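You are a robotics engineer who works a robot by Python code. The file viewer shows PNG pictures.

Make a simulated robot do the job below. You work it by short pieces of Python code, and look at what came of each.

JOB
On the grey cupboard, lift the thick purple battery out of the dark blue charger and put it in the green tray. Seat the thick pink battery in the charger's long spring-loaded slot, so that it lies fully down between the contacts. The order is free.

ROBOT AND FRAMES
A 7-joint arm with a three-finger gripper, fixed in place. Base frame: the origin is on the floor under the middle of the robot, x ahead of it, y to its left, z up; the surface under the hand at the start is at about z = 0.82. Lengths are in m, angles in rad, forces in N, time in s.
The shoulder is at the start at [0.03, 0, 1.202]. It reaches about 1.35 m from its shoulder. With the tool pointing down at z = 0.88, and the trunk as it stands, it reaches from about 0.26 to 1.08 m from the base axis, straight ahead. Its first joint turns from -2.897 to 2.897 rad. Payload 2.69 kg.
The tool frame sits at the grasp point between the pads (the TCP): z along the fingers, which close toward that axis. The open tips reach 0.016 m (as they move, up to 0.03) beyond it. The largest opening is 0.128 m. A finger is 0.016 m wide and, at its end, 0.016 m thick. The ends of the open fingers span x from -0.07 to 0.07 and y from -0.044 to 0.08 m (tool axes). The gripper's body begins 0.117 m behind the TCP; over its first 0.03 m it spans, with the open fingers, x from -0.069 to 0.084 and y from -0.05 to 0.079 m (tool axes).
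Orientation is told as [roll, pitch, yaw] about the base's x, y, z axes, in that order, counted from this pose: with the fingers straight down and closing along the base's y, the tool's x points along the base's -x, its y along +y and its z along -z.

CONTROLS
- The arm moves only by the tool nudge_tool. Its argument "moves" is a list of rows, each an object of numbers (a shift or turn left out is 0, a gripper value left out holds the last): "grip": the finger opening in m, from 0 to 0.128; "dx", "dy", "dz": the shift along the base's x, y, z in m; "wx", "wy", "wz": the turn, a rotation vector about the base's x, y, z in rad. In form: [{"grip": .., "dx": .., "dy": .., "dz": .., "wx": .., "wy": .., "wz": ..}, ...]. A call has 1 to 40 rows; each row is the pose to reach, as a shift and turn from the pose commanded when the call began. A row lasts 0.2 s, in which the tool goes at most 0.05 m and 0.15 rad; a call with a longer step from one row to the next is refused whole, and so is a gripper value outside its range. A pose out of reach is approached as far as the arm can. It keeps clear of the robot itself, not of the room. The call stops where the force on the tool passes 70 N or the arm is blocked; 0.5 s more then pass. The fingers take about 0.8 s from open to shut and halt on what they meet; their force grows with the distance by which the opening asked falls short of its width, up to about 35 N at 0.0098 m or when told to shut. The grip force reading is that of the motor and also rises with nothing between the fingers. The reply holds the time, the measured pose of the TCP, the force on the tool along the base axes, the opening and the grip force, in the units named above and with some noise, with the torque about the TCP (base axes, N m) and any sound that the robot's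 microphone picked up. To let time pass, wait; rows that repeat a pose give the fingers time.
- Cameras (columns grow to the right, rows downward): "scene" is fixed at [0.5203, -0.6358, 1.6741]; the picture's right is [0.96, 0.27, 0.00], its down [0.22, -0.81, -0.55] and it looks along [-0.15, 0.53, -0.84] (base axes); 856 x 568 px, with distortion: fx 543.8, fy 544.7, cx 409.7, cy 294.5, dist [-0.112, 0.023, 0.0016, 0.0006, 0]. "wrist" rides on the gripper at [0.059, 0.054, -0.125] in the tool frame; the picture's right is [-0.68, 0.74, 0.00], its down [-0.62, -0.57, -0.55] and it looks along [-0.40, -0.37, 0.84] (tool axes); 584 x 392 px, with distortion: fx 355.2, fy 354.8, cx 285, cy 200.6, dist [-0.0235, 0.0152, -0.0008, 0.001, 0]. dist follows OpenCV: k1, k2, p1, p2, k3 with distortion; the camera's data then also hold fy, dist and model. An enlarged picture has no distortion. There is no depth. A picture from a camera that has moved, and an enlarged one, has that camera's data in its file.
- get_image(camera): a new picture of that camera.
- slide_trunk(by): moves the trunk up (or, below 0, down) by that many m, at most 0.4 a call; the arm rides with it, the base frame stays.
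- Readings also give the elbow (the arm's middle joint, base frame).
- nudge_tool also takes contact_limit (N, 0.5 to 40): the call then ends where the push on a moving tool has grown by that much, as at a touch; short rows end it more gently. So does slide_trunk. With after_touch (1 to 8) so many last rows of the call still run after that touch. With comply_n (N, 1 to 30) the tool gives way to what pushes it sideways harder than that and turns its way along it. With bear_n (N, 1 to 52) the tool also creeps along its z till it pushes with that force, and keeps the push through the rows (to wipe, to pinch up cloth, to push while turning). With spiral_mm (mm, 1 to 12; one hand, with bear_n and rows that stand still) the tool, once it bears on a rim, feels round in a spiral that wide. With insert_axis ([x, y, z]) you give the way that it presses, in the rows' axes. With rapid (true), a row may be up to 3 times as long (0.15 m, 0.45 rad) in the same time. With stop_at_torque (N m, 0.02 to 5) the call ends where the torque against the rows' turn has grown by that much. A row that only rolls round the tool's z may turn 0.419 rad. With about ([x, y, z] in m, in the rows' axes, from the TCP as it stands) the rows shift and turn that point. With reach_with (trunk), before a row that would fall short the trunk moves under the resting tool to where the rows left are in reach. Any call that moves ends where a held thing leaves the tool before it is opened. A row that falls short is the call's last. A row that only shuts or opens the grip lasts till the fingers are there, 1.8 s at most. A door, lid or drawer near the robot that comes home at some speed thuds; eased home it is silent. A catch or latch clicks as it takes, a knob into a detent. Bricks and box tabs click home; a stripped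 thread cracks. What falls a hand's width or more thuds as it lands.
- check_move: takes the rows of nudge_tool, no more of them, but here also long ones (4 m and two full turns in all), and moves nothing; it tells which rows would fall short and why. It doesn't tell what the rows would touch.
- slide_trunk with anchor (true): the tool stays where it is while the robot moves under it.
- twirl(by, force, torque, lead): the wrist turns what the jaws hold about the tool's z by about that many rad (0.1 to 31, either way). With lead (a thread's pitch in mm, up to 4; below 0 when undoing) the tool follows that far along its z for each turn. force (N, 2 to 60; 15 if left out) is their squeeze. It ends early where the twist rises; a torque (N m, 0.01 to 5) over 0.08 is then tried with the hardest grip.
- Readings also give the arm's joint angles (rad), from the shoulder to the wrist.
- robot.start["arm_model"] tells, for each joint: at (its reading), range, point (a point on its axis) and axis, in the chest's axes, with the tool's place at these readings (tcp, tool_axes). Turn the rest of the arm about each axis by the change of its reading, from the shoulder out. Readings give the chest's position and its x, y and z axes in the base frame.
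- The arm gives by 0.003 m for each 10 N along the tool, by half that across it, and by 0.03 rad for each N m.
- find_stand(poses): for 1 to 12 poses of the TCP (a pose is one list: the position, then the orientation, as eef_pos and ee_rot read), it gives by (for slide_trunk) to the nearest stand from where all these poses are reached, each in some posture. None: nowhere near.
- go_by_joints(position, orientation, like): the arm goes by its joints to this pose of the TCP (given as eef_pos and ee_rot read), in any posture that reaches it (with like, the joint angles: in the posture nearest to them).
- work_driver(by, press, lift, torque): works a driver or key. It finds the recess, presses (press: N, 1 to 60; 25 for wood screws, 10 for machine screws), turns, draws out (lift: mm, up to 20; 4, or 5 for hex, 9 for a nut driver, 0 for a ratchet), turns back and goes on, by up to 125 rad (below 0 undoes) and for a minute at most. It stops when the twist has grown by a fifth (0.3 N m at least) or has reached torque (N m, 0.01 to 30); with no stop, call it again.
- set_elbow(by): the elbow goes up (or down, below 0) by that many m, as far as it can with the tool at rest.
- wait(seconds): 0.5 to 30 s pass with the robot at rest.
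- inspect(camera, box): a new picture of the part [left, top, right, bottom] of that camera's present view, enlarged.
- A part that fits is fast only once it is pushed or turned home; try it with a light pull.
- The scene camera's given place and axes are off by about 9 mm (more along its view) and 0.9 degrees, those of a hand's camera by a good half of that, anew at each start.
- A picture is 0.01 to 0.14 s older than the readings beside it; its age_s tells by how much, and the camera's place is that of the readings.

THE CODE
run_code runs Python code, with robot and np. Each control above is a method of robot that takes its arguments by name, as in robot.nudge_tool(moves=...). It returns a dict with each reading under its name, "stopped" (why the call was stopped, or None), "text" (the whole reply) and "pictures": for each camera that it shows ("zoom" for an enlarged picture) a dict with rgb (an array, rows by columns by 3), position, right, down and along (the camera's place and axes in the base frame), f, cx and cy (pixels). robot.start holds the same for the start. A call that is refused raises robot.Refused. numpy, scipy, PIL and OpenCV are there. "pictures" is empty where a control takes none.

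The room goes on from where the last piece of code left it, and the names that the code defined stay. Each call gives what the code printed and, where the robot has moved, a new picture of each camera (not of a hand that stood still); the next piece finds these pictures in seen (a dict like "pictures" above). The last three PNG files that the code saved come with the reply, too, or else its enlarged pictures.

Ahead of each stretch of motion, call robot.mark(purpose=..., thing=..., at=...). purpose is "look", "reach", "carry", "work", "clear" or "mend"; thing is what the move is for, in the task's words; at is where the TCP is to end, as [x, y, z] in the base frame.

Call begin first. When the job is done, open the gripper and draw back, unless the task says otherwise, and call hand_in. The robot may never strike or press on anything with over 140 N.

Request:
begin()

```text
The code runs in /workdir/runs/start0.
clock: 0.0
eef_pos: [0.4805, -0.0526, 1.0597]
ee_rot: [-0.001, 0.0, 0.0]
wrist_force: [0.7, 0.0, 0.4]
moment: [0.02, 0.0, 0.01]
finger_gap: 0.128
grip_force: 0.1
joint angles: [0.117, -0.138, 0.517, 2.103, 0.0, 0.66, -0.117]
elbow: [0.1328, -0.0121, 1.717]
trunk travel left (down, up): [-0.149, 0.201]
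chest position: [0.0014, 0.0009, 1.2015]
chest axes: [[1.0, 0.0, -0.0001], [0.0, 1.0, 0.0], [0.0001, 0.0, 1.0]]
at 0 s; pictures: scene, wrist
```

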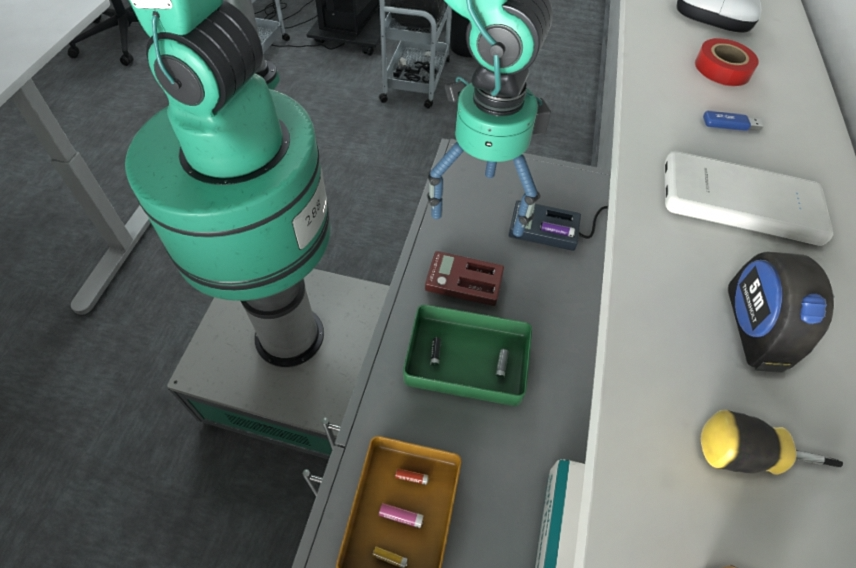

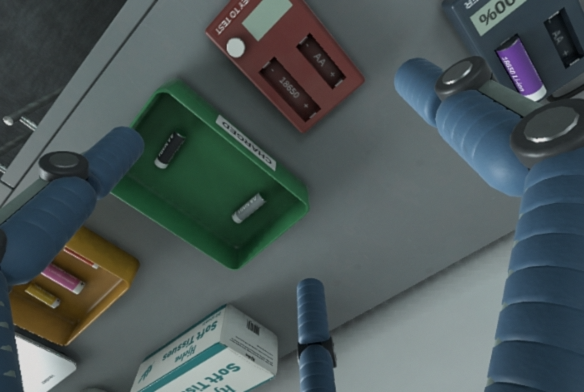

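```python
import json
print({k:v for k,v in robot.start.items() if k not in ('pictures',)})
for k,p in robot.start['pictures'].items():
    print(k,{a:b for a,b in p.items() if a!='rgb'})
from PIL import Image
r=robot.inspect(camera='scene',box=[490,180,610,260]); z1=r['pictures']['zoom']; print(r['text']); print({a:b for a,b in z1.items() if a!='rgb'}, z1['rgb'].shape)
r=robot.inspect(camera='scene',box=[330,450,480,568]); z2=r['pictures']['zoom']
r=robot.inspect(camera='wrist',box=[430,0,584,120]); z3=r['pictures']['zoom']
```

```text
{'stopped': None, 'text': 'clock: 0.0\neef_pos: [0.4805, -0.0526, 1.0597]\nee_rot: [-0.001, 0.0, 0.0]\nwrist_force: [0.7, 0.0, 0.4]\nmoment: [0.02, 0.0, 0.01]\nfinger_gap: 0.128\ngrip_force: 0.1\njoint angles: [0.117, -0.138, 0.517, 2.103, 0.0, 0.66, -0.117]\nelbow: [0.1328, -0.0121, 1.717]\ntrunk travel left (down, up): [-0.149, 0.201]\nchest position: [0.0014, 0.0009, 1.2015]\nchest axes: [[1.0, 0.0, -0.0001], [0.0, 1.0, 0.0], [0.0001, 0.0, 1.0]]', 'clock': 0.0, 'eef_pos': [0.4805, -0.0526, 1.0597], 'ee_rot': [-0.001, 0.0, 0.0], 'wrist_force': [0.7, 0.0, 0.4], 'moment': [0.02, 0.0, 0.01], 'finger_gap': 0.128, 'grip_force': 0.1, 'joint angles': [0.117, -0.138, 0.517, 2.103, 0.0, 0.66, -0.117], 'elbow': [0.1328, -0.0121, 1.717], 'trunk travel left (down, up)': [-0.149, 0.201], 'chest position': [0.0014, 0.0009, 1.2015], 'chest axes': [[1.0, 0.0, -0.0001], [0.0, 1.0, 0.0], [0.0001, 0.0, 1.0]], 'arm_model': {'at': [0.11711, -0.13771, 0.51592, 2.1033, -0.00017, 0.65991, -0.11694], 'range': [[-2.86234, 2.86234], [-1.46608, 2.05949], [-0.45379, 1.65806], [0.03491, 2.56563], [-2.86234, 2.86234], [-2.00713, 2.00713], [-3.00197, 3.00197]], 'point': [[0.0299, 0.0, -0.1777], [0.0299, 0.0, 0.0003], [-0.0076, 0.0044, 0.2733], [0.1349, -0.0124, 0.5128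], [0.2694, -0.0282, 0.4118], [0.4801, -0.053, 0.1385], [0.4801, -0.053, 0.0685]], 'axis': [[0.0001, 0.0, -1.0], [0.1168, 0.9932, 0.0], [0.1168, 0.9932, 0.0], [0.1168, 0.9932, 0.0], [0.609, -0.0716, -0.7899], [0.1166, 0.9932, -0.0001], [0.0001, -0.0001, -1.0]], 'slides': [False, False, False, False, False, False, False], 'tcp': [0.4801, -0.053, -0.1415], 'tool_axes': [[-1.0, 0.0, -0.0001], [0.0, 1.0, -0.0001], [0.0001, -0.0001, -1.0]]}}
scene {'position': array([ 0.5203, -0.6358,  1.6741]), 'right': array([0.9641, 0.2654, 0.    ]), 'down': array([ 0.2218, -0.8056, -0.5494]), 'along': array([-0.1458,  0.5297, -0.8355]), 'f': 543.8, 'cx': 409.7, 'cy': 294.5, 'fy': 544.7, 'dist': array([-0.112 ,  0.023 ,  0.0016,  0.0006,  0.    ]), 'model': 'radial', 'age_s': 0.105}
wrist {'position': array([0.4211, 0.003 , 1.1851]), 'right': array([ 6.770e-01,  7.359e-01, -5.000e-04]), 'down': array([ 0.6155, -0.5659,  0.5486]), 'along': array([ 0.4034, -0.3717, -0.8361]), 'f': 355.2, 'cx': 285.0, 'cy': 200.6, 'fy': 354.8, 'dist': array([-0.0235,  0.0152, -0.0008,  0.001 ,  0.    ]), 'model': 'radial', 'age_s': 0.092}
6.91 times; it has an f, cx and cy of its own
{'position': array([ 0.5203, -0.6358,  1.6741]), 'right': array([0.9641, 0.2654, 0.    ]), 'down': array([ 0.2218, -0.8056, -0.5494]), 'along': array([-0.1458,  0.5297, -0.8355]), 'f': 3757.5, 'cx': -556.7, 'cy': 807.4, 'age_s': 0.105} (569, 856, 3)
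at 0 s; pictures: 002_zoom.png, 003_zoom.png, 004_zoom.png
```

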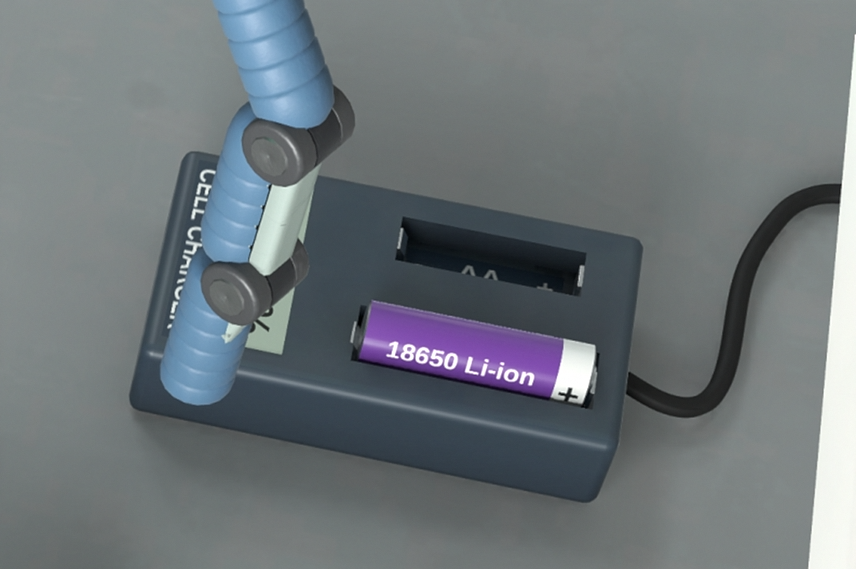

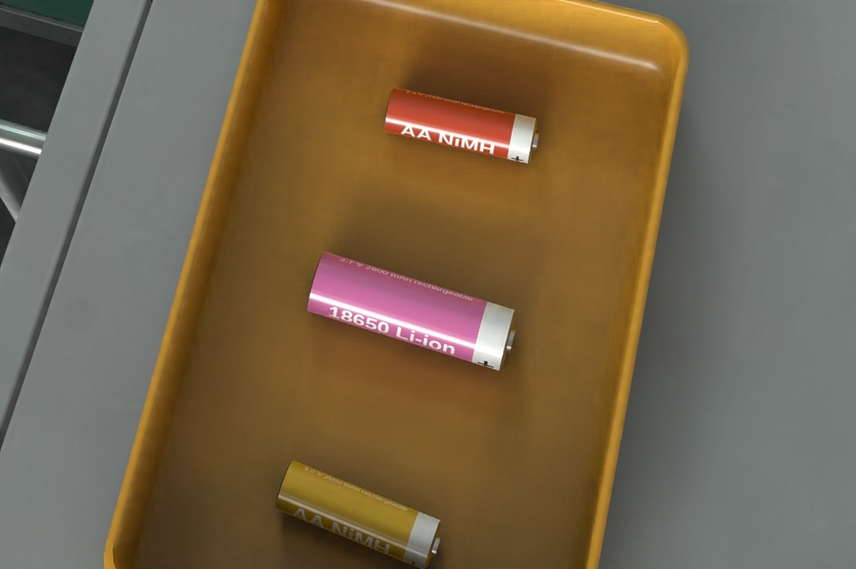

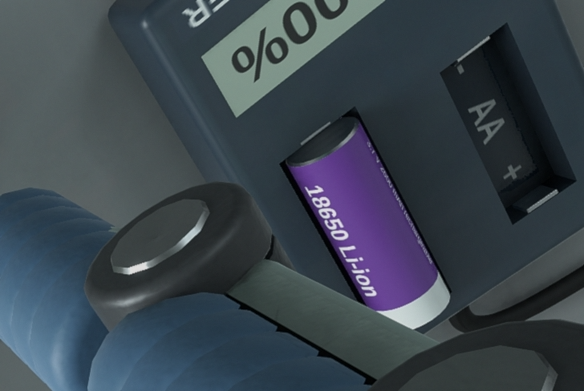

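```python
import cv2
from scipy.spatial.transform import Rotation as Rot
np.set_printoptions(precision=4,suppress=True)
def Kof(p):
    return np.array([[p['f'],0,p['cx']],[0,p.get('fy',p['f']),p['cy']],[0,0,1.]])
def Rof(p):
    return np.array([p['right'],p['down'],p['along']]).T
def ray(p,uv):
    d=np.array(p.get('dist',np.zeros(5)),float)
    n=cv2.undistortPoints(np.array([[uv]],float),Kof(p),d)[0,0]
    v=Rof(p)@np.array([n[0],n[1],1.]); return np.array(p['position'],float),v/np.linalg.norm(v)
def onz(p,uv,z):
    o,v=ray(p,uv); return o+v*(z-o[2])/v[2]
def proj(p,X):
    X=np.atleast_2d(np.array(X,float)); c=(X-p['position'])@Rof(p)
    d=np.array(p.get('dist',np.zeros(5)),float)
    return cv2.projectPoints(c,np.zeros(3),np.zeros(3),Kof(p),d)[0][:,0]
def tri(*obs):
    A=np.zeros((3,3));b=np.zeros(3);rs=[]
    for p,uv in obs:
        o,v=ray(p,uv);M=np.eye(3)-np.outer(v,v);A+=M;b+=M@o;rs.append((o,M))
    X=np.linalg.solve(A,b);return X,[round(float(np.linalg.norm(M@(X-o))),4) for o,M in rs]
S0=robot.start['pictures']['scene'];W0=robot.start['pictures']['wrist']
print('slot corner -x -y',tri((z1,(351,360)),(z3,(279,163))))
print('AA corner -x -y',tri((z1,(396,260)),(z3,(440,72))))
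print('AA corner -x +y',tri((z1,(403,217)),(z3,(506,24))))
print('AA corner +x -y',tri((z1,(580,296)),(z3,(513,224))))
print('AA corner +x +y',tri((z1,(586,253)),(z3,(575,182))))
print('lcd corner',tri((z1,(283,354)),(z3,(238,118))))
r=robot.inspect(camera='scene',box=[415,240,515,310]); z4=r['pictures']['zoom']
r=robot.inspect(camera='wrist',box=[195,0,385,140]); z5=r['pictures']['zoom']
r=robot.inspect(camera='scene',box=[400,90,580,250]); z6=r['pictures']['zoom']
```

```text
slot corner -x -y (array([0.5852, 0.0954, 0.8587]), [0.0009, 0.0009])
AA corner -x -y (array([0.5922, 0.1349, 0.8596]), [0.0005, 0.0005])
AA corner -x +y (array([0.5918, 0.1505, 0.8611]), [0.0005, 0.0005])
AA corner +x -y (array([0.6445, 0.1363, 0.8581]), [0.0001, 0.0001])
AA corner +x +y (array([0.6442, 0.1521, 0.8589]), [0.0001, 0.0001])
lcd corner (array([0.5667, 0.0918, 0.8598]), [0.0013, 0.0013])
at 0 s; pictures: 005_zoom.png, 006_zoom.png, 007_zoom.png
```

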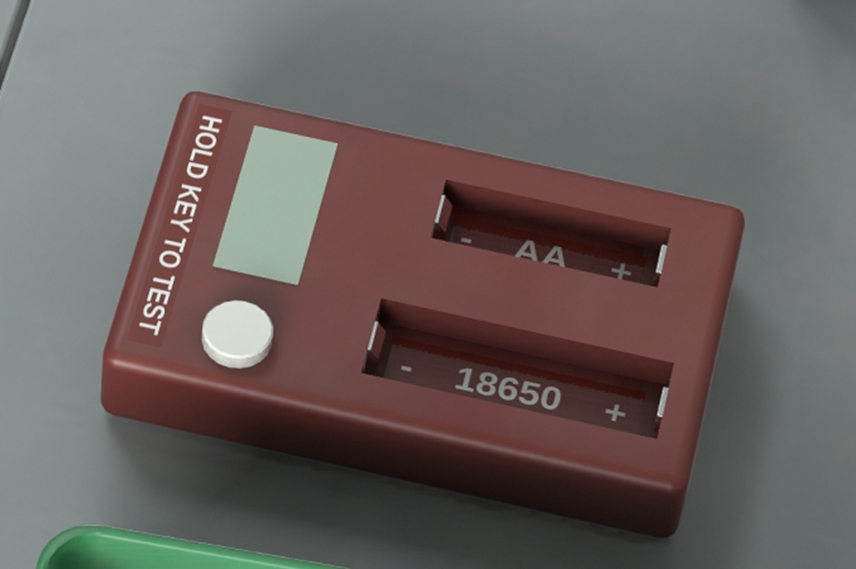

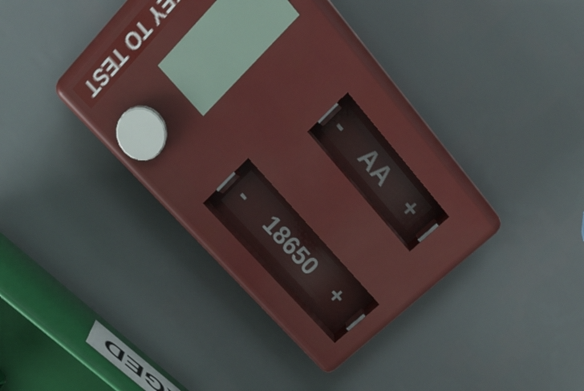

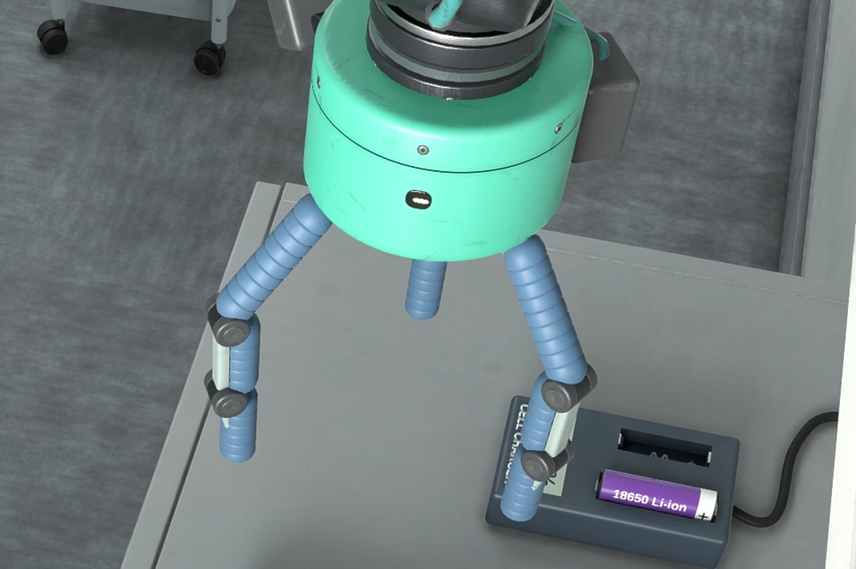

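```python
for n,a,b in [('t -x-y',(361,373),(204,203)),('t -x+y',(381,299),(248,158)),('t +x-y',(657,438),(337,343)),('t +x+y',(674,363),(379,305)),
              ('aa -x-y',(431,238),(308,131)),('aa -x+y',(445,180),(347,93)),('aa +x-y',(658,286),(411,251)),('aa +x+y',(670,228),(449,217))]:
    print(n,tri((z4,a),(z5,b)))
zt=0.859
for n,uv in [('slot -x-y',(351,360)),('slot +x-y',(592,409)),('body top -x+y',(187,153)),('body top +x+y',(641,238)),('body top +x-y',(612,446))]:
    print(n,onz(z1,uv,zt))
for z in (0.82,0.825,0.83):
    print('bottom +x-y',onz(z1,(594,502),z))
for z in (0.859,0.862,0.865):
    print('purple minus',onz(z1,(366,331),z),'plus',onz(z1,(594,377),z))
for z in (0.832,0.836):
    print('pink minus',onz(z2,(316,282),z),'plus',onz(z2,(508,340),z))
r=robot.inspect(camera='wrist',box=[380,40,500,130]); 
r=robot.inspect(camera='wrist',box=[260,265,380,365]); 
r=robot.inspect(camera='scene',box=[532,210,584,245]); z7=r['pictures']['zoom']
```

```text
t -x-y (array([ 0.459 , -0.0701,  0.8489]), [0.0041, 0.0041])
t -x+y (array([ 0.4588, -0.0496,  0.85  ]), [0.0039, 0.0039])
t +x-y (array([ 0.526 , -0.0694,  0.8491]), [0.0033, 0.0033])
t +x+y (array([ 0.5255, -0.0492,  0.8504]), [0.0028, 0.0028])
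aa -x-y (array([ 0.466 , -0.03  ,  0.8506]), [0.0037, 0.0037])
aa -x+y (array([ 0.4657, -0.0138,  0.852 ]), [0.0037, 0.0037])
aa +x-y (array([ 0.5182, -0.0295,  0.8509]), [0.0029, 0.0029])
aa +x+y (array([ 0.5177, -0.0132,  0.8519]), [0.0028, 0.0028])
slot -x-y [0.5845 0.0943 0.859 ]
slot +x-y [0.6518 0.0944 0.859 ]
body top -x+y [0.5273 0.1603 0.859 ]
body top +x+y [0.6589 0.1621 0.859 ]
body top +x-y [0.6585 0.0825 0.859 ]
bottom +x-y [0.6622 0.0948 0.82  ]
bottom +x-y [0.6614 0.0905 0.825 ]
bottom +x-y [0.6606 0.0862 0.83  ]
purple minus [0.5872 0.106  0.859 ] plus [0.6512 0.1062 0.859 ]
purple minus [0.5869 0.1033 0.862 ] plus [0.6507 0.1034 0.862 ]
purple minus [0.5867 0.1006 0.865 ] plus [0.6502 0.1007 0.865 ]
pink minus [ 0.4333 -0.4827  0.832 ] plus [ 0.4972 -0.4832  0.832 ]
pink minus [ 0.4337 -0.4834  0.836 ] plus [ 0.4973 -0.4839  0.836 ]
at 0 s; pictures: 008_zoom.png, 009_zoom.png, 010_zoom.png
```

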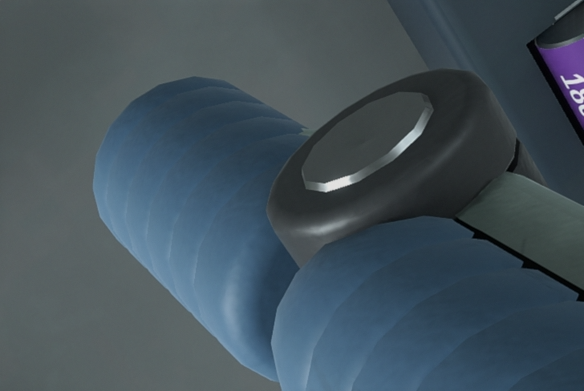

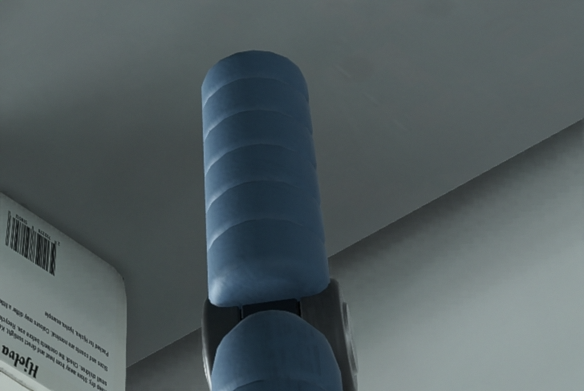

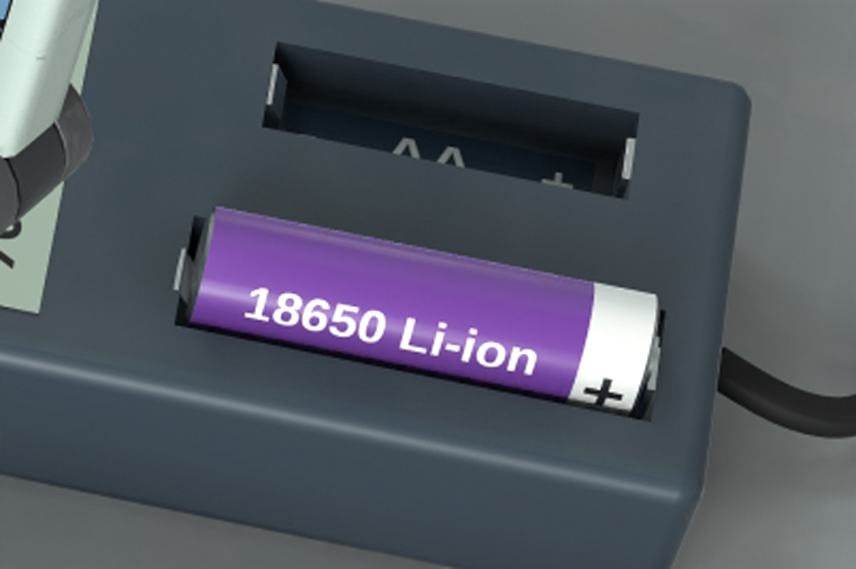

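```python
for uv in [(340,327),(420,281),(510,232)]:
    print('wall foot',onz(W0,uv,0.82))
for z in (1.2,1.25,1.3,1.35,1.4):
    print(z,'back',onz(S0,(803,3),z),onz(S0,(854,135),z),'front',onz(S0,(627,3),z),onz(S0,(606,300),z),onz(S0,(583,565),z))
    print('   powerbank len',np.linalg.norm(onz(S0,(665,180),z)-onz(S0,(830,215),z)),'usb',np.linalg.norm(onz(S0,(704,118),z)-onz(S0,(762,125),z)))
Image.fromarray(S0['rgb']).resize((1712,1136),Image.LANCZOS).save('s0.png')
Image.fromarray(W0['rgb']).resize((1752,1176),Image.LANCZOS).save('w0.png')
```

```text
wall foot [ 0.8368 -0.2593  0.82  ]
wall foot [ 0.8325 -0.1099  0.82  ]
wall foot [0.8336 0.0245 0.82  ]
1.2 back [0.9719 0.4884 1.2   ] [0.9806 0.1002 1.2   ] front [0.6419 0.3541 1.2   ] [ 0.6383 -0.287   1.2   ] [ 0.642  -0.5499  1.2   ]
   powerbank len 0.2109111706032547 usb 0.08507931154601858
1.25 back [0.9243 0.3698 1.25  ] [0.9321 0.0226 1.25  ] front [0.629  0.2497 1.25  ] [ 0.6259 -0.3238  1.25  ] [ 0.6292 -0.559   1.25  ]
   powerbank len 0.18866784951031484 usb 0.07610659360191191
1.3 back [0.8766 0.2513 1.3   ] [ 0.8835 -0.055   1.3   ] front [0.6162 0.1453 1.3   ] [ 0.6134 -0.3606  1.3   ] [ 0.6163 -0.568   1.3   ]
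   powerbank len 0.16642452841737518 usb 0.06713387565780547
1.35 back [0.829  0.1327 1.35  ] [ 0.835  -0.1327  1.35  ] front [0.6034 0.0409 1.35  ] [ 0.601  -0.3973  1.35  ] [ 0.6035 -0.5771  1.35  ]
   powerbank len 0.14418120732443532 usb 0.05816115771369888
1.4 back [0.7814 0.0142 1.4   ] [ 0.7864 -0.2103  1.4   ] front [ 0.5906 -0.0635  1.4   ] [ 0.5885 -0.4341  1.4   ] [ 0.5907 -0.5861  1.4   ]
   powerbank len 0.12193788623149565 usb 0.049188439769592335
at 0 s; pictures: s0.png, w0.png
```

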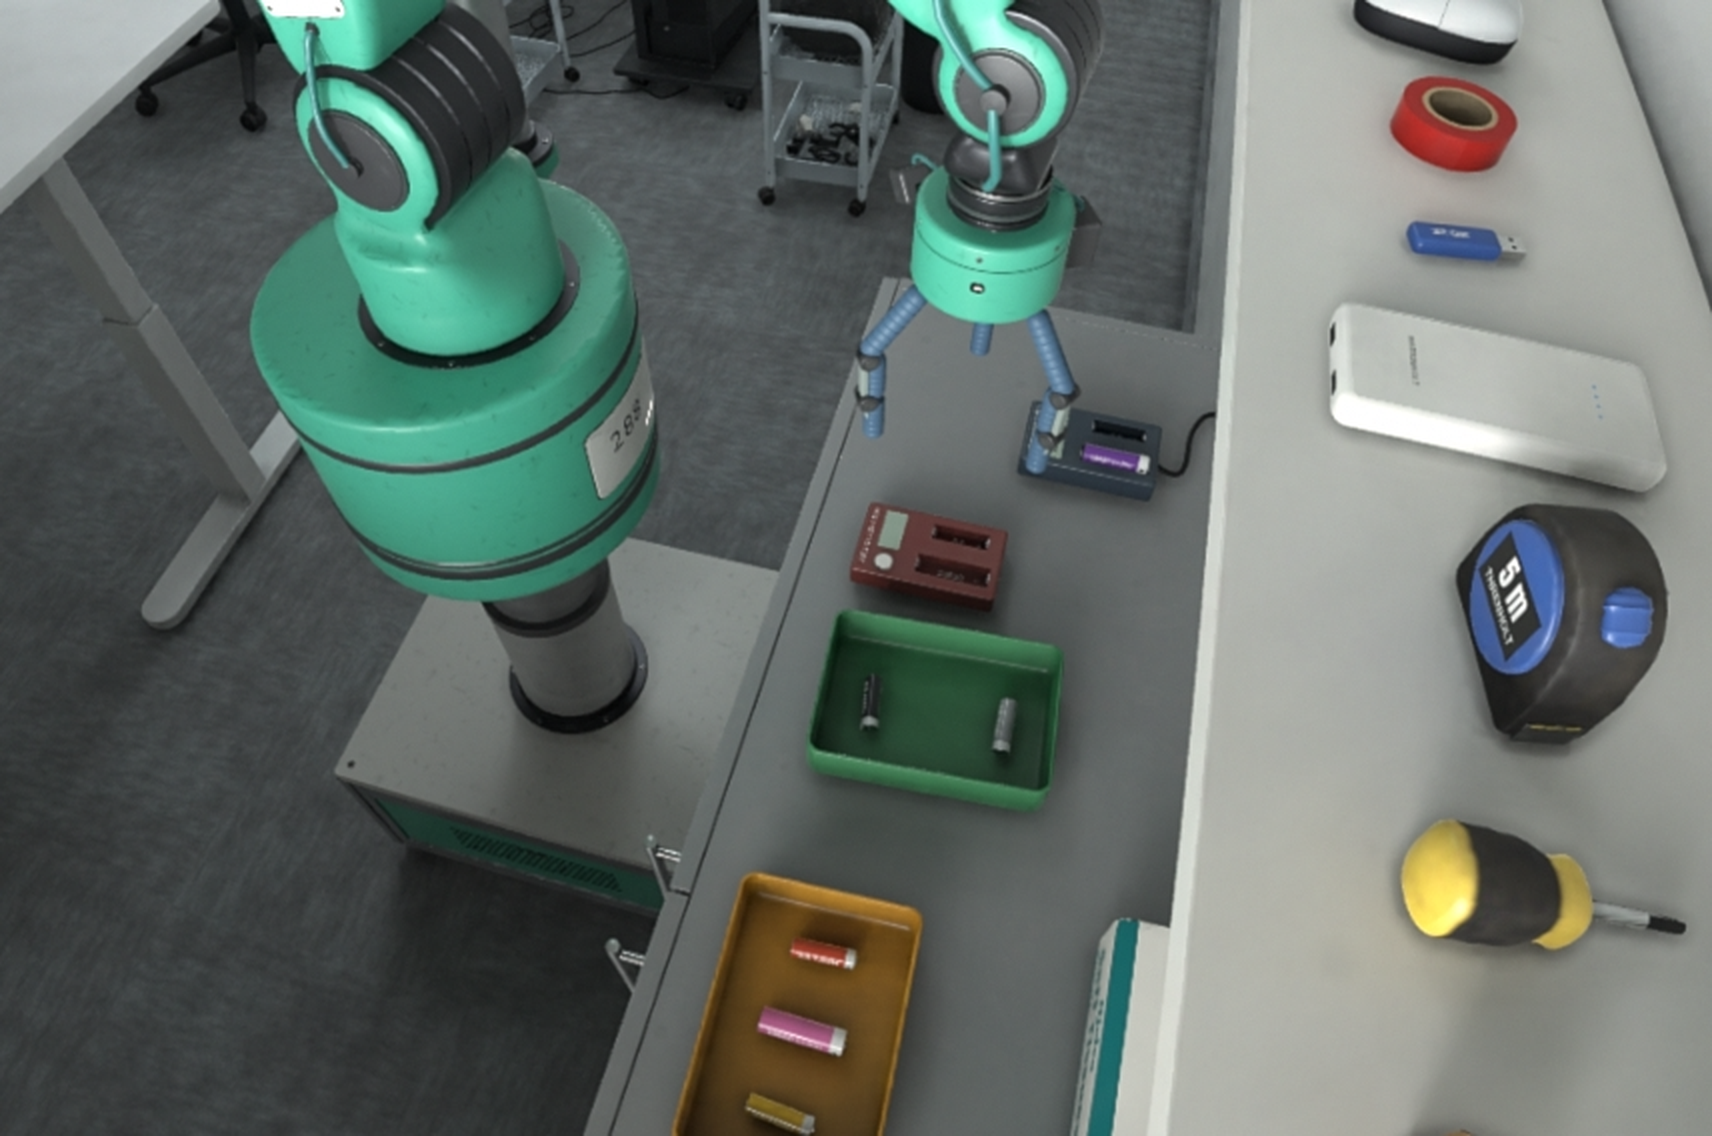

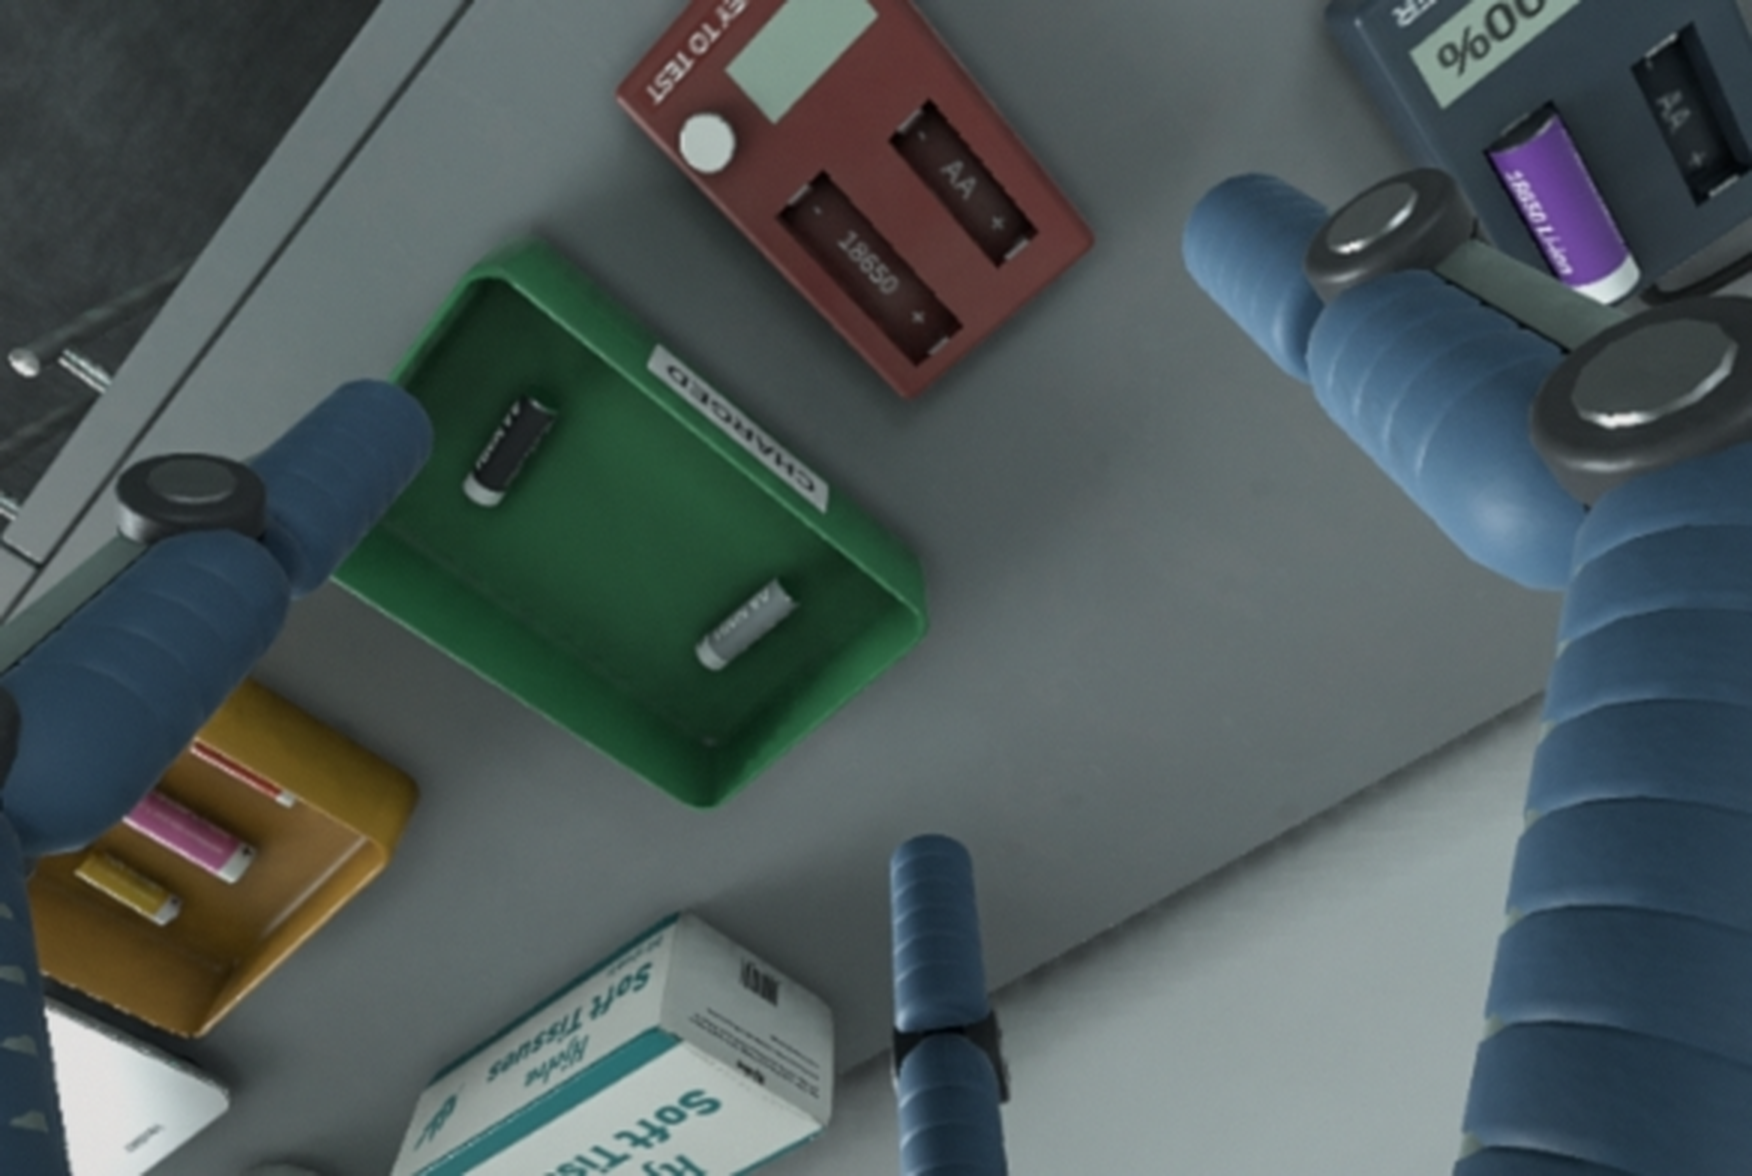

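```python
AM=robot.start['arm_model']
def fk(q,chest=(0.0014,0.0009,1.2015)):
    T=np.eye(4);pts=[]
    for i in range(7):
        p=np.array(AM['point'][i]);a=np.array(AM['axis'][i]);a=a/np.linalg.norm(a)
        pts.append(T[:3,:3]@p+T[:3,3])
        R=Rot.from_rotvec(a*(q[i]-AM['at'][i])).as_matrix();M=np.eye(4);M[:3,:3]=R;M[:3,3]=p-R@p;T=T@M
    tcp=T[:3,:3]@np.array(AM['tcp'])+T[:3,3];Rt=T[:3,:3]@np.array(AM['tool_axes']).T
    return np.array(pts)+chest,tcp+chest,Rt
R0=np.diag([-1.,1,-1])
def Rtool(rpy): return Rot.from_euler('xyz',rpy).as_matrix()@R0
from scipy.optimize import least_squares
def ik(pos,rpy,q3,chest,q0=None):
    q0=np.array(AM['at'] if q0 is None else q0,float)
    def f(q):
        _,t,R=fk(q,chest);return np.r_[t-pos,0.3*Rot.from_matrix(R@Rtool(rpy).T).as_rotvec(),q[2]-q3]
    s=least_squares(f,q0);return s.x,s.cost
def shelf_clear(q,chest,xe=0.598,zb=1.315):
    pts,_,_=fk(q,chest);best=9
    for a,b in ((3,4),(4,5),(5,6)):
        for s in np.linspace(0,1,40):
            P=pts[a]*(1-s)+pts[b]*s
            best=min(best,np.hypot(max(xe-P[0],0),max(zb-P[2],P[2]-1.35,0)))
    return best
for dz in (0,-0.12,-0.145):
  ch=np.array([0.0014,0.0009,1.2015+dz])
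  for q3 in (0.5,1.0,1.3,1.5):
    o=[]
    for z in (0.888,0.92,0.94):
        q,c=ik(np.array([0.619,0.1,z]),[0,0,0],q3,ch);o.append(round(shelf_clear(q,ch),3))
    print(dz,q3,o,q)
print(S0['rgb'][300,590:612].mean(1))
for u in (596,597,598):
    o,v=ray(S0,(u,300));print(o+v*(0.601-o[0])/v[0])
# battery height
c=[onz(z7,uv,0.859) for uv in [(175,324),(194,215),(649,420),(665,311)]];print(np.array(c))
yc=np.mean(c,0)[1]
for uv in [(218,207),(594,282),(657,294)]:
    o,v=ray(z7,uv);d=v[1:]/np.linalg.norm(v[1:]);n=np.array([-d[1],d[0]])
    zc=(n@o[1:]-0.0092-n[0]*yc)/n[1];print('zc',zc)
print(robot.check_move(moves=[{'dx':0.139,'dy':0.153,'dz':-0.13}])['text'])
```

```text
0 0.5 [np.float64(0.044), np.float64(0.037), np.float64(0.03)] [-0.167   0.269   0.5     1.8361  0.      0.5365  0.1671]
0 1.0 [np.float64(0.061), np.float64(0.05), np.float64(0.041)] [-0.167  -0.0212  1.      1.5014  0.      0.6613  0.1671]
0 1.3 [np.float64(0.075), np.float64(0.06), np.float64(0.05)] [-0.167  -0.1985  1.3     1.277   0.      0.763   0.1671]
0 1.5 [np.float64(0.084), np.float64(0.068), np.float64(0.056)] [-0.167  -0.3148  1.5     1.116   0.      0.8403  0.1671]
-0.12 0.5 [np.float64(0.072), np.float64(0.059), np.float64(0.049)] [-0.167   0.0894  0.5     1.7991  0.      0.753   0.167 ]
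-0.12 1.0 [np.float64(0.088), np.float64(0.071), np.float64(0.059)] [-0.167  -0.1956  1.      1.4607  0.      0.8765  0.167 ]
-0.12 1.3 [np.float64(0.1), np.float64(0.08), np.float64(0.067)] [-0.167  -0.3678  1.3     1.232   0.      0.9773  0.167 ]
-0.12 1.5 [np.float64(0.108), np.float64(0.086), np.float64(0.072)] [-0.167  -0.4793  1.5     1.0667  0.      1.0541  0.167 ]
-0.145 0.5 [np.float64(0.078), np.float64(0.064), np.float64(0.053)] [-0.167   0.057   0.5     1.7844  0.      0.8001  0.167 ]
-0.145 1.0 [np.float64(0.093), np.float64(0.075), np.float64(0.063)] [-0.167  -0.2259  1.      1.4444  0.      0.923   0.167 ]
-0.145 1.3 [np.float64(0.104), np.float64(0.084), np.float64(0.07)] [-0.167  -0.396   1.3     1.214   0.      1.0236  0.167 ]
-0.145 1.5 [np.float64(0.112), np.float64(0.09), np.float64(0.075)] [-0.167  -0.5057  1.5     1.0469  0.      1.1003  0.167 ]
[104.6667 106.     106.     106.     105.6667 106.3333 106.     104.3333
 105.     103.6667 125.     189.     212.     211.     211.     211.3333
 211.3333 211.3333 202.     186.3333 175.3333 175.    ]
[ 0.601  -0.3764  1.3186]
[ 0.601  -0.3786  1.322 ]
[ 0.601  -0.3809  1.3253]
[[0.5846 0.0945 0.859 ]
 [0.5844 0.1156 0.859 ]
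 [0.6517 0.0946 0.859 ]
 [0.6518 0.1155 0.859 ]]
zc 0.8595136237093137
zc 0.8597075985124483
zc 0.8598540996264178
every row is in reach
at 0 s; pictures: scene, wrist
```

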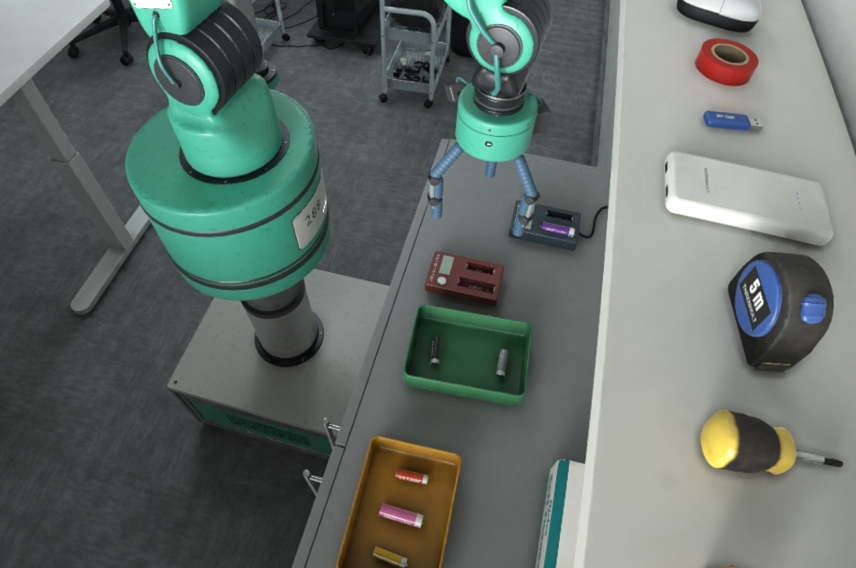

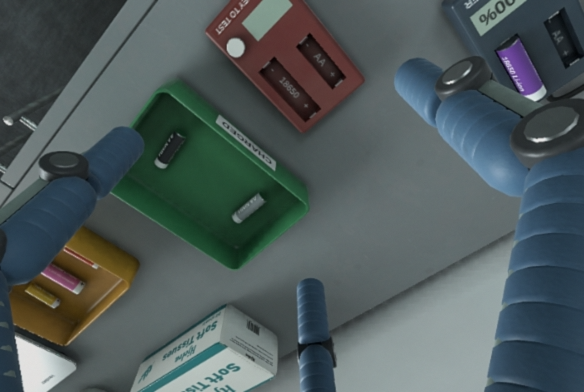

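```python
ch=np.array([0.0014,0.0009,1.2015-0.115])
qa=np.array(AM['at']);qb,c=ik(np.array([0.595,0.09,0.94]),[0,0,0],1.4,ch)
print(qb)
for s in np.linspace(0,1,11):
    q=qa*(1-s)+qb*s;pts,t,R=fk(q,ch);print(t,R[:,2],round(shelf_clear(q,ch,zb=1.325),3),pts[2],pts[3])
r=robot.inspect(camera='scene',box=[400,0,640,160]); z8=r['pictures']['zoom']
pts,t,R=fk(qa);print(proj(z8,pts[4:]),proj(z8,pts[5]+[0.04,0,0]))
```

```text
[-0.1567 -0.4756  1.4     1.2283  0.      0.9889  0.1568]
[ 0.4815 -0.0521  0.945 ] [ 0.0001 -0.0001 -1.    ] 0.153 [-0.0062  0.0053  1.3598] [ 0.1363 -0.0115  1.5993]
[ 0.4985 -0.0412  0.947 ] [ 0.0001 -0.0001 -1.    ] 0.139 [-0.0155  0.0051  1.3584] [ 0.1402 -0.0089  1.5897]
[ 0.5144 -0.0293  0.9484] [ 0.0001 -0.0001 -1.    ] 0.127 [-0.0247  0.0044  1.3566] [ 0.1437 -0.0062  1.5791]
[ 0.5292 -0.0165  0.9492] [ 0.0001 -0.0001 -1.    ] 0.116 [-0.0339  0.0032  1.3546] [ 0.1467 -0.0032  1.5675]
[ 0.5427 -0.003   0.9495] [ 0.0001 -0.0001 -1.    ] 0.107 [-0.0429  0.0015  1.3522] [ 0.1491 -0.      1.5549]
[0.555  0.0113 0.9491] [ 0.0001 -0.0001 -1.    ] 0.1 [-0.0518 -0.0008  1.3496] [0.1509 0.0032 1.5415]
[0.5659 0.0261 0.9483] [ 0. -0. -1.] 0.094 [-0.0606 -0.0034  1.3466] [0.1521 0.0066 1.5272]
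[0.5754 0.0416 0.9469] [ 0. -0. -1.] 0.09 [-0.0691 -0.0066  1.3433] [0.1528 0.0099 1.512 ]
[0.5834 0.0574 0.9451] [ 0. -0. -1.] 0.088 [-0.0774 -0.0102  1.3398] [0.1527 0.0133 1.4961]
[0.59   0.0736 0.9428] [ 0. -0. -1.] 0.088 [-0.0855 -0.0143  1.336 ] [0.152  0.0166 1.4794]
[0.595 0.09  0.94 ] [-0. -0. -1.] 0.089 [-0.0933 -0.0188  1.3318] [0.1507 0.0197 1.462 ]
[[ -288.4118 -1192.7375]
 [  398.842    132.217 ]
 [  367.6626   314.205 ]] [[517.5796 150.0729]]
at 0 s; pictures: 013_zoom.png
```

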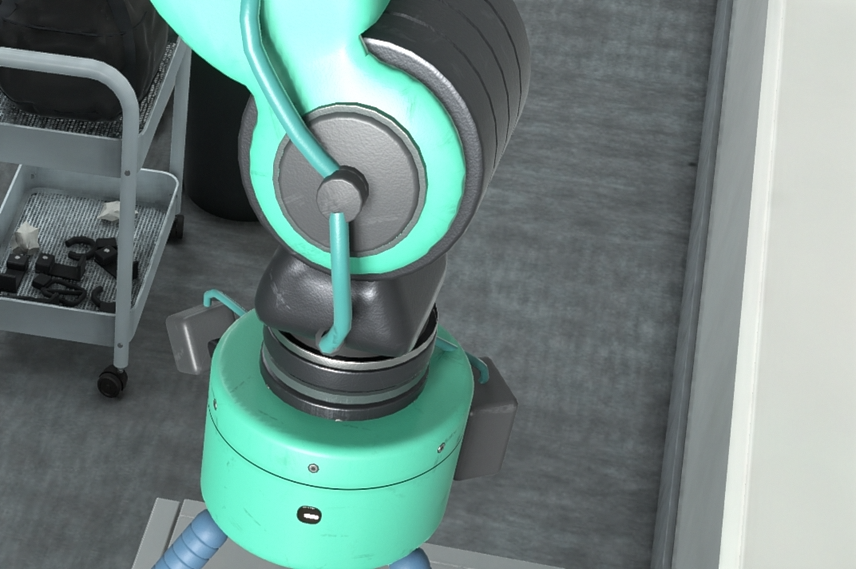

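```python
def st(r):
    print('t',r['clock'],'pos',r['eef_pos'],'rot',r['ee_rot'],'F',r['wrist_force'],'M',r['moment'],'gap',r['finger_gap'],'gf',r['grip_force'],'stop',r['stopped'])
    print('   q',r['joint angles'],'chest',r['chest position'],'shelf',round(shelf_clear(r['joint angles'],np.array(r['chest position']),zb=1.325),3))
    ex=[l for l in r['text'].split('\n') if not l.startswith(('clock','eef_pos','ee_rot','wrist_force','moment','finger_gap','grip_force','joint angles','elbow','trunk travel','chest'))]
    if ex: print('   ',ex)
robot.mark(purpose='reach',thing='thick purple battery',at=[0.595,0.09,0.94])
r=robot.slide_trunk(by=-0.115); st(r)
r=robot.go_by_joints(position=[0.595,0.09,0.94],orientation=[0,0,0],like=[float(a) for a in qb]); st(r)
```

```text
t 2.0 pos [0.4807, -0.0527, 0.9458] rot [-0.001, 0.0, 0.0] F [0.1, -0.1, 0.1] M [0.03, 0.0, 0.0] gap 0.128 gf 0.1 stop None
   q [0.117, -0.143, 0.522, 2.098, 0.0, 0.663, -0.117] chest [0.0005, 0.0005, 1.0864] shelf 0.153
t 4.5 pos [0.5963, 0.09, 0.9403] rot [-0.003, 0.0, 0.0] F [-0.3, 1.0, 0.2] M [-0.01, -0.02, 0.0] gap 0.128 gf 0.1 stop None
   q [-0.159, 0.065, 0.496, 1.859, -0.003, 0.724, 0.162] chest [0.0003, 0.0005, 1.0863] shelf 0.072
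at 4 s; pictures: scene, wrist
```

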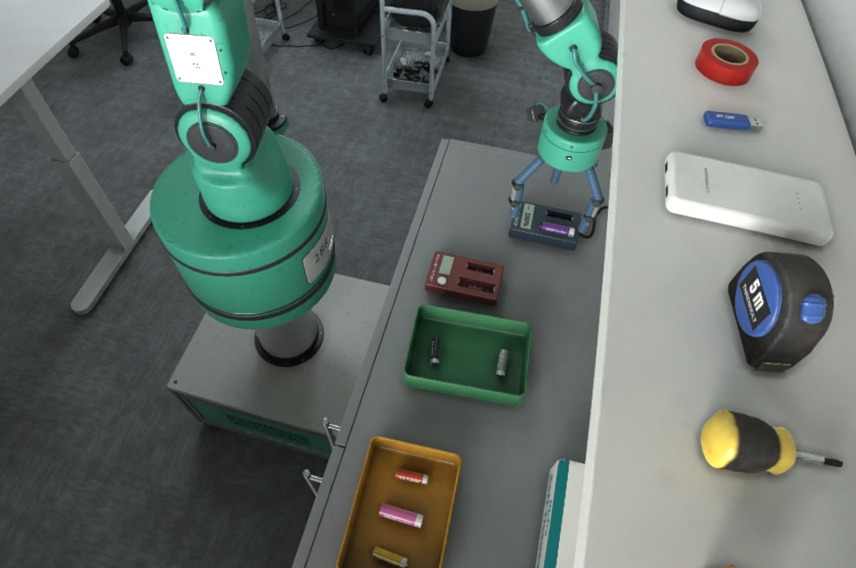

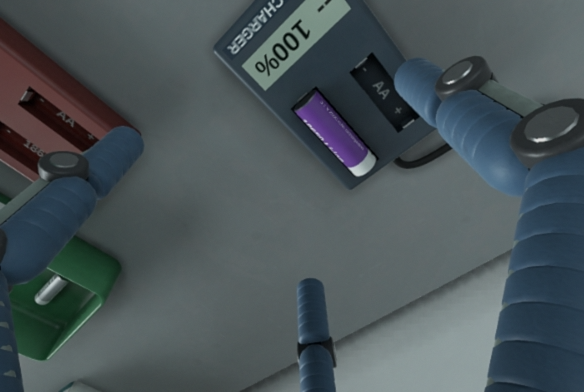

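```python
W1=seen['wrist'];S1=seen['scene'];r1=r
print({a:b for a,b in W1.items() if a!='rgb'})
za=robot.inspect(camera='wrist',box=[230,30,470,190])['pictures']['zoom']
zb=robot.inspect(camera='scene',box=[490,165,625,255])['pictures']['zoom']
zc=robot.inspect(camera='scene',box=[470,0,680,140])['pictures']['zoom']
pts,t,R=fk(r1['joint angles'],np.array(r1['chest position']));print(t,pts)
d=pts[4]-pts[5];d/=np.linalg.norm(d)
print(proj(zc,[pts[5]+d*s for s in (0,0.05,0.1,0.15)]),proj(zc,pts[5]+[0.04,0,0]))
```

```text
{'position': array([0.5356, 0.1462, 1.0653]), 'right': array([ 0.6769,  0.736 , -0.0013]), 'down': array([ 0.6153, -0.565 ,  0.5497]), 'along': array([ 0.4039, -0.3729, -0.8354]), 'f': 355.2, 'cx': 285.0, 'cy': 200.6, 'fy': 354.8, 'dist': array([-0.0235,  0.0152, -0.0008,  0.001 ,  0.    ]), 'model': 'radial', 'age_s': 0.08}
[0.5949 0.0905 0.9388] [[0.0302 0.0005 0.9086]
 [0.0302 0.0005 1.0866]
 [0.048  0.0033 1.3616]
 [0.2303 0.0326 1.571 ]
 [0.3698 0.055  1.4786]
 [0.5955 0.0911 1.2188]
 [0.5954 0.091  1.1488]]
[[489.1847 302.7246]
 [428.3801 205.2575]
 [362.4408  99.5595]
 [290.6877 -15.4578]] [[595.5191 319.5005]]
at 4 s; pictures: 017_zoom.png, 018_zoom.png, 019_zoom.png
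```

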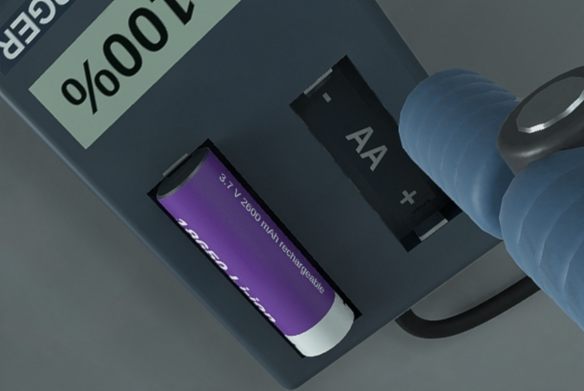

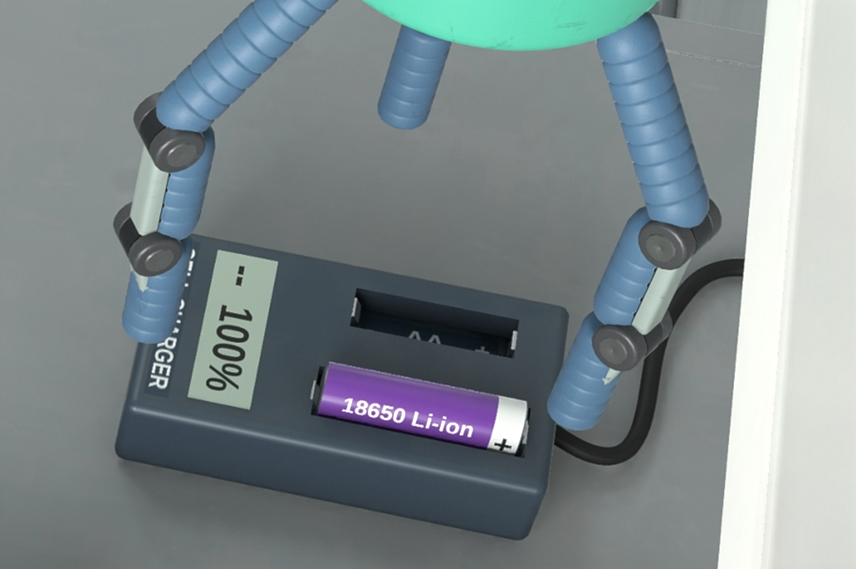

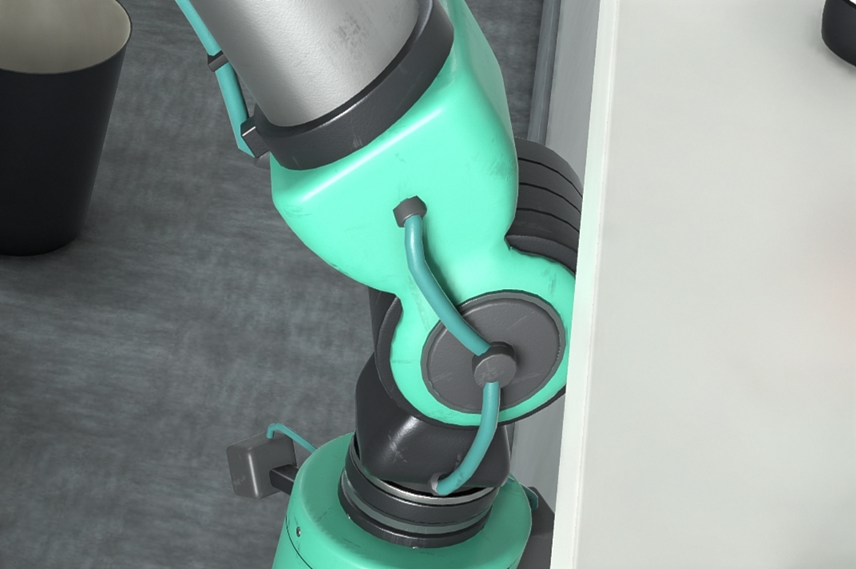

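```python
zd=robot.inspect(camera='wrist',box=[0,70,180,210])['pictures']['zoom']
ze=robot.inspect(camera='wrist',box=[380,40,500,130])['pictures']['zoom']
zf=robot.inspect(camera='wrist',box=[260,265,380,365])['pictures']['zoom']
for n,a,b,c in [('slot-x-y',(351,360),(279,163),(146,194)),('AA-x-y',(396,260),(440,72),(289,103)),('AA-x+y',(403,217),(506,24),(346,55)),('AA+x-y',(580,296),(513,224),(408,252)),('lcd',(283,354),(238,118),(85,150))]:
    print(n,tri((z3,b),(za,c)),tri((z1,a),(za,c)))
```

```text
slot-x-y (array([0.5914, 0.0986, 0.849 ]), [0.0005, 0.0005]) (array([0.5876, 0.0992, 0.8545]), [0.0028, 0.0028])
AA-x-y (array([0.5982, 0.1392, 0.8497]), [0.0003, 0.0003]) (array([0.5943, 0.1389, 0.8559]), [0.0023, 0.0023])
AA-x+y (array([0.5983, 0.1557, 0.8502]), [0.0003, 0.0003]) (array([0.5941, 0.1547, 0.8574]), [0.0024, 0.0024])
AA+x-y (array([0.6499, 0.1394, 0.8506]), [0.0002, 0.0002]) (array([0.6459, 0.1391, 0.856 ]), [0.0013, 0.0013])
lcd (array([0.5727, 0.0951, 0.8501]), [0.0004, 0.0004]) (array([0.5691, 0.0958, 0.8548]), [0.0031, 0.0031])
at 4 s; pictures: 020_zoom.png, 021_zoom.png, 022_zoom.png
```

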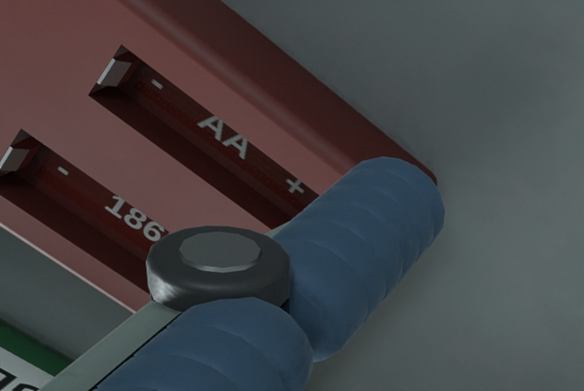

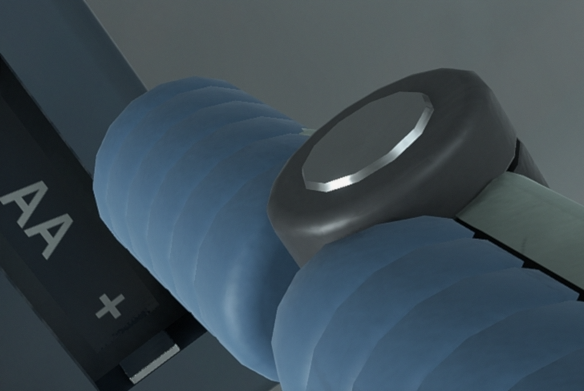

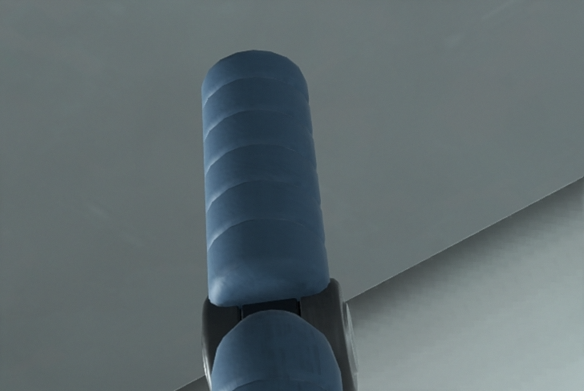

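```python
def pose(r): return np.array(r['eef_pos']),Rtool(r['ee_rot'])
P0=pose(robot.start);P1=pose(r1)
FA=[np.pi/2,-np.pi/6,-5*np.pi/6]
def fcirc(k,r,z,rad=0.008,n=40):
    a=np.linspace(0,2*np.pi,n);return np.c_[r*np.cos(FA[k])+rad*np.cos(a),r*np.sin(FA[k])+rad*np.sin(a),np.full(n,z)]
def draw(img,pts,col=(255,255,0)):
    cv2.polylines(img,[np.round(np.array(pts)*16).astype(np.int32)],False,col,1,cv2.LINE_AA,4)
ims=[]
for p,k in ((ze,0),(zd,1),(zf,2)):
    im=np.ascontiguousarray(p['rgb']).copy()
    for z in (0.016,0.008,-0.01): draw(im,proj(p,fcirc(k,0.072,z)@P1[1].T+P1[0]))
    ims.append(im[:391,:584])
Image.fromarray(np.hstack([i[:389] for i in ims])).save('a.png')
im=zb['rgb'].copy()
for k in range(3):
    for z in (0.016,0.008,-0.01): draw(im,proj(zb,fcirc(k,0.072,z)@P1[1].T+P1[0]))
Image.fromarray(im).resize((1712,1138),Image.LANCZOS).save('b.png')
im=z6['rgb'].copy()
for k in range(3):
    for z in (0.016,0.008,-0.01): draw(im,proj(z6,fcirc(k,0.072,z)@P0[1].T+P0[0]))
Image.fromarray(im).resize((1712,1138),Image.LANCZOS).save('c.png')
```

```text
at 4 s; pictures: a.png, b.png, c.png
```

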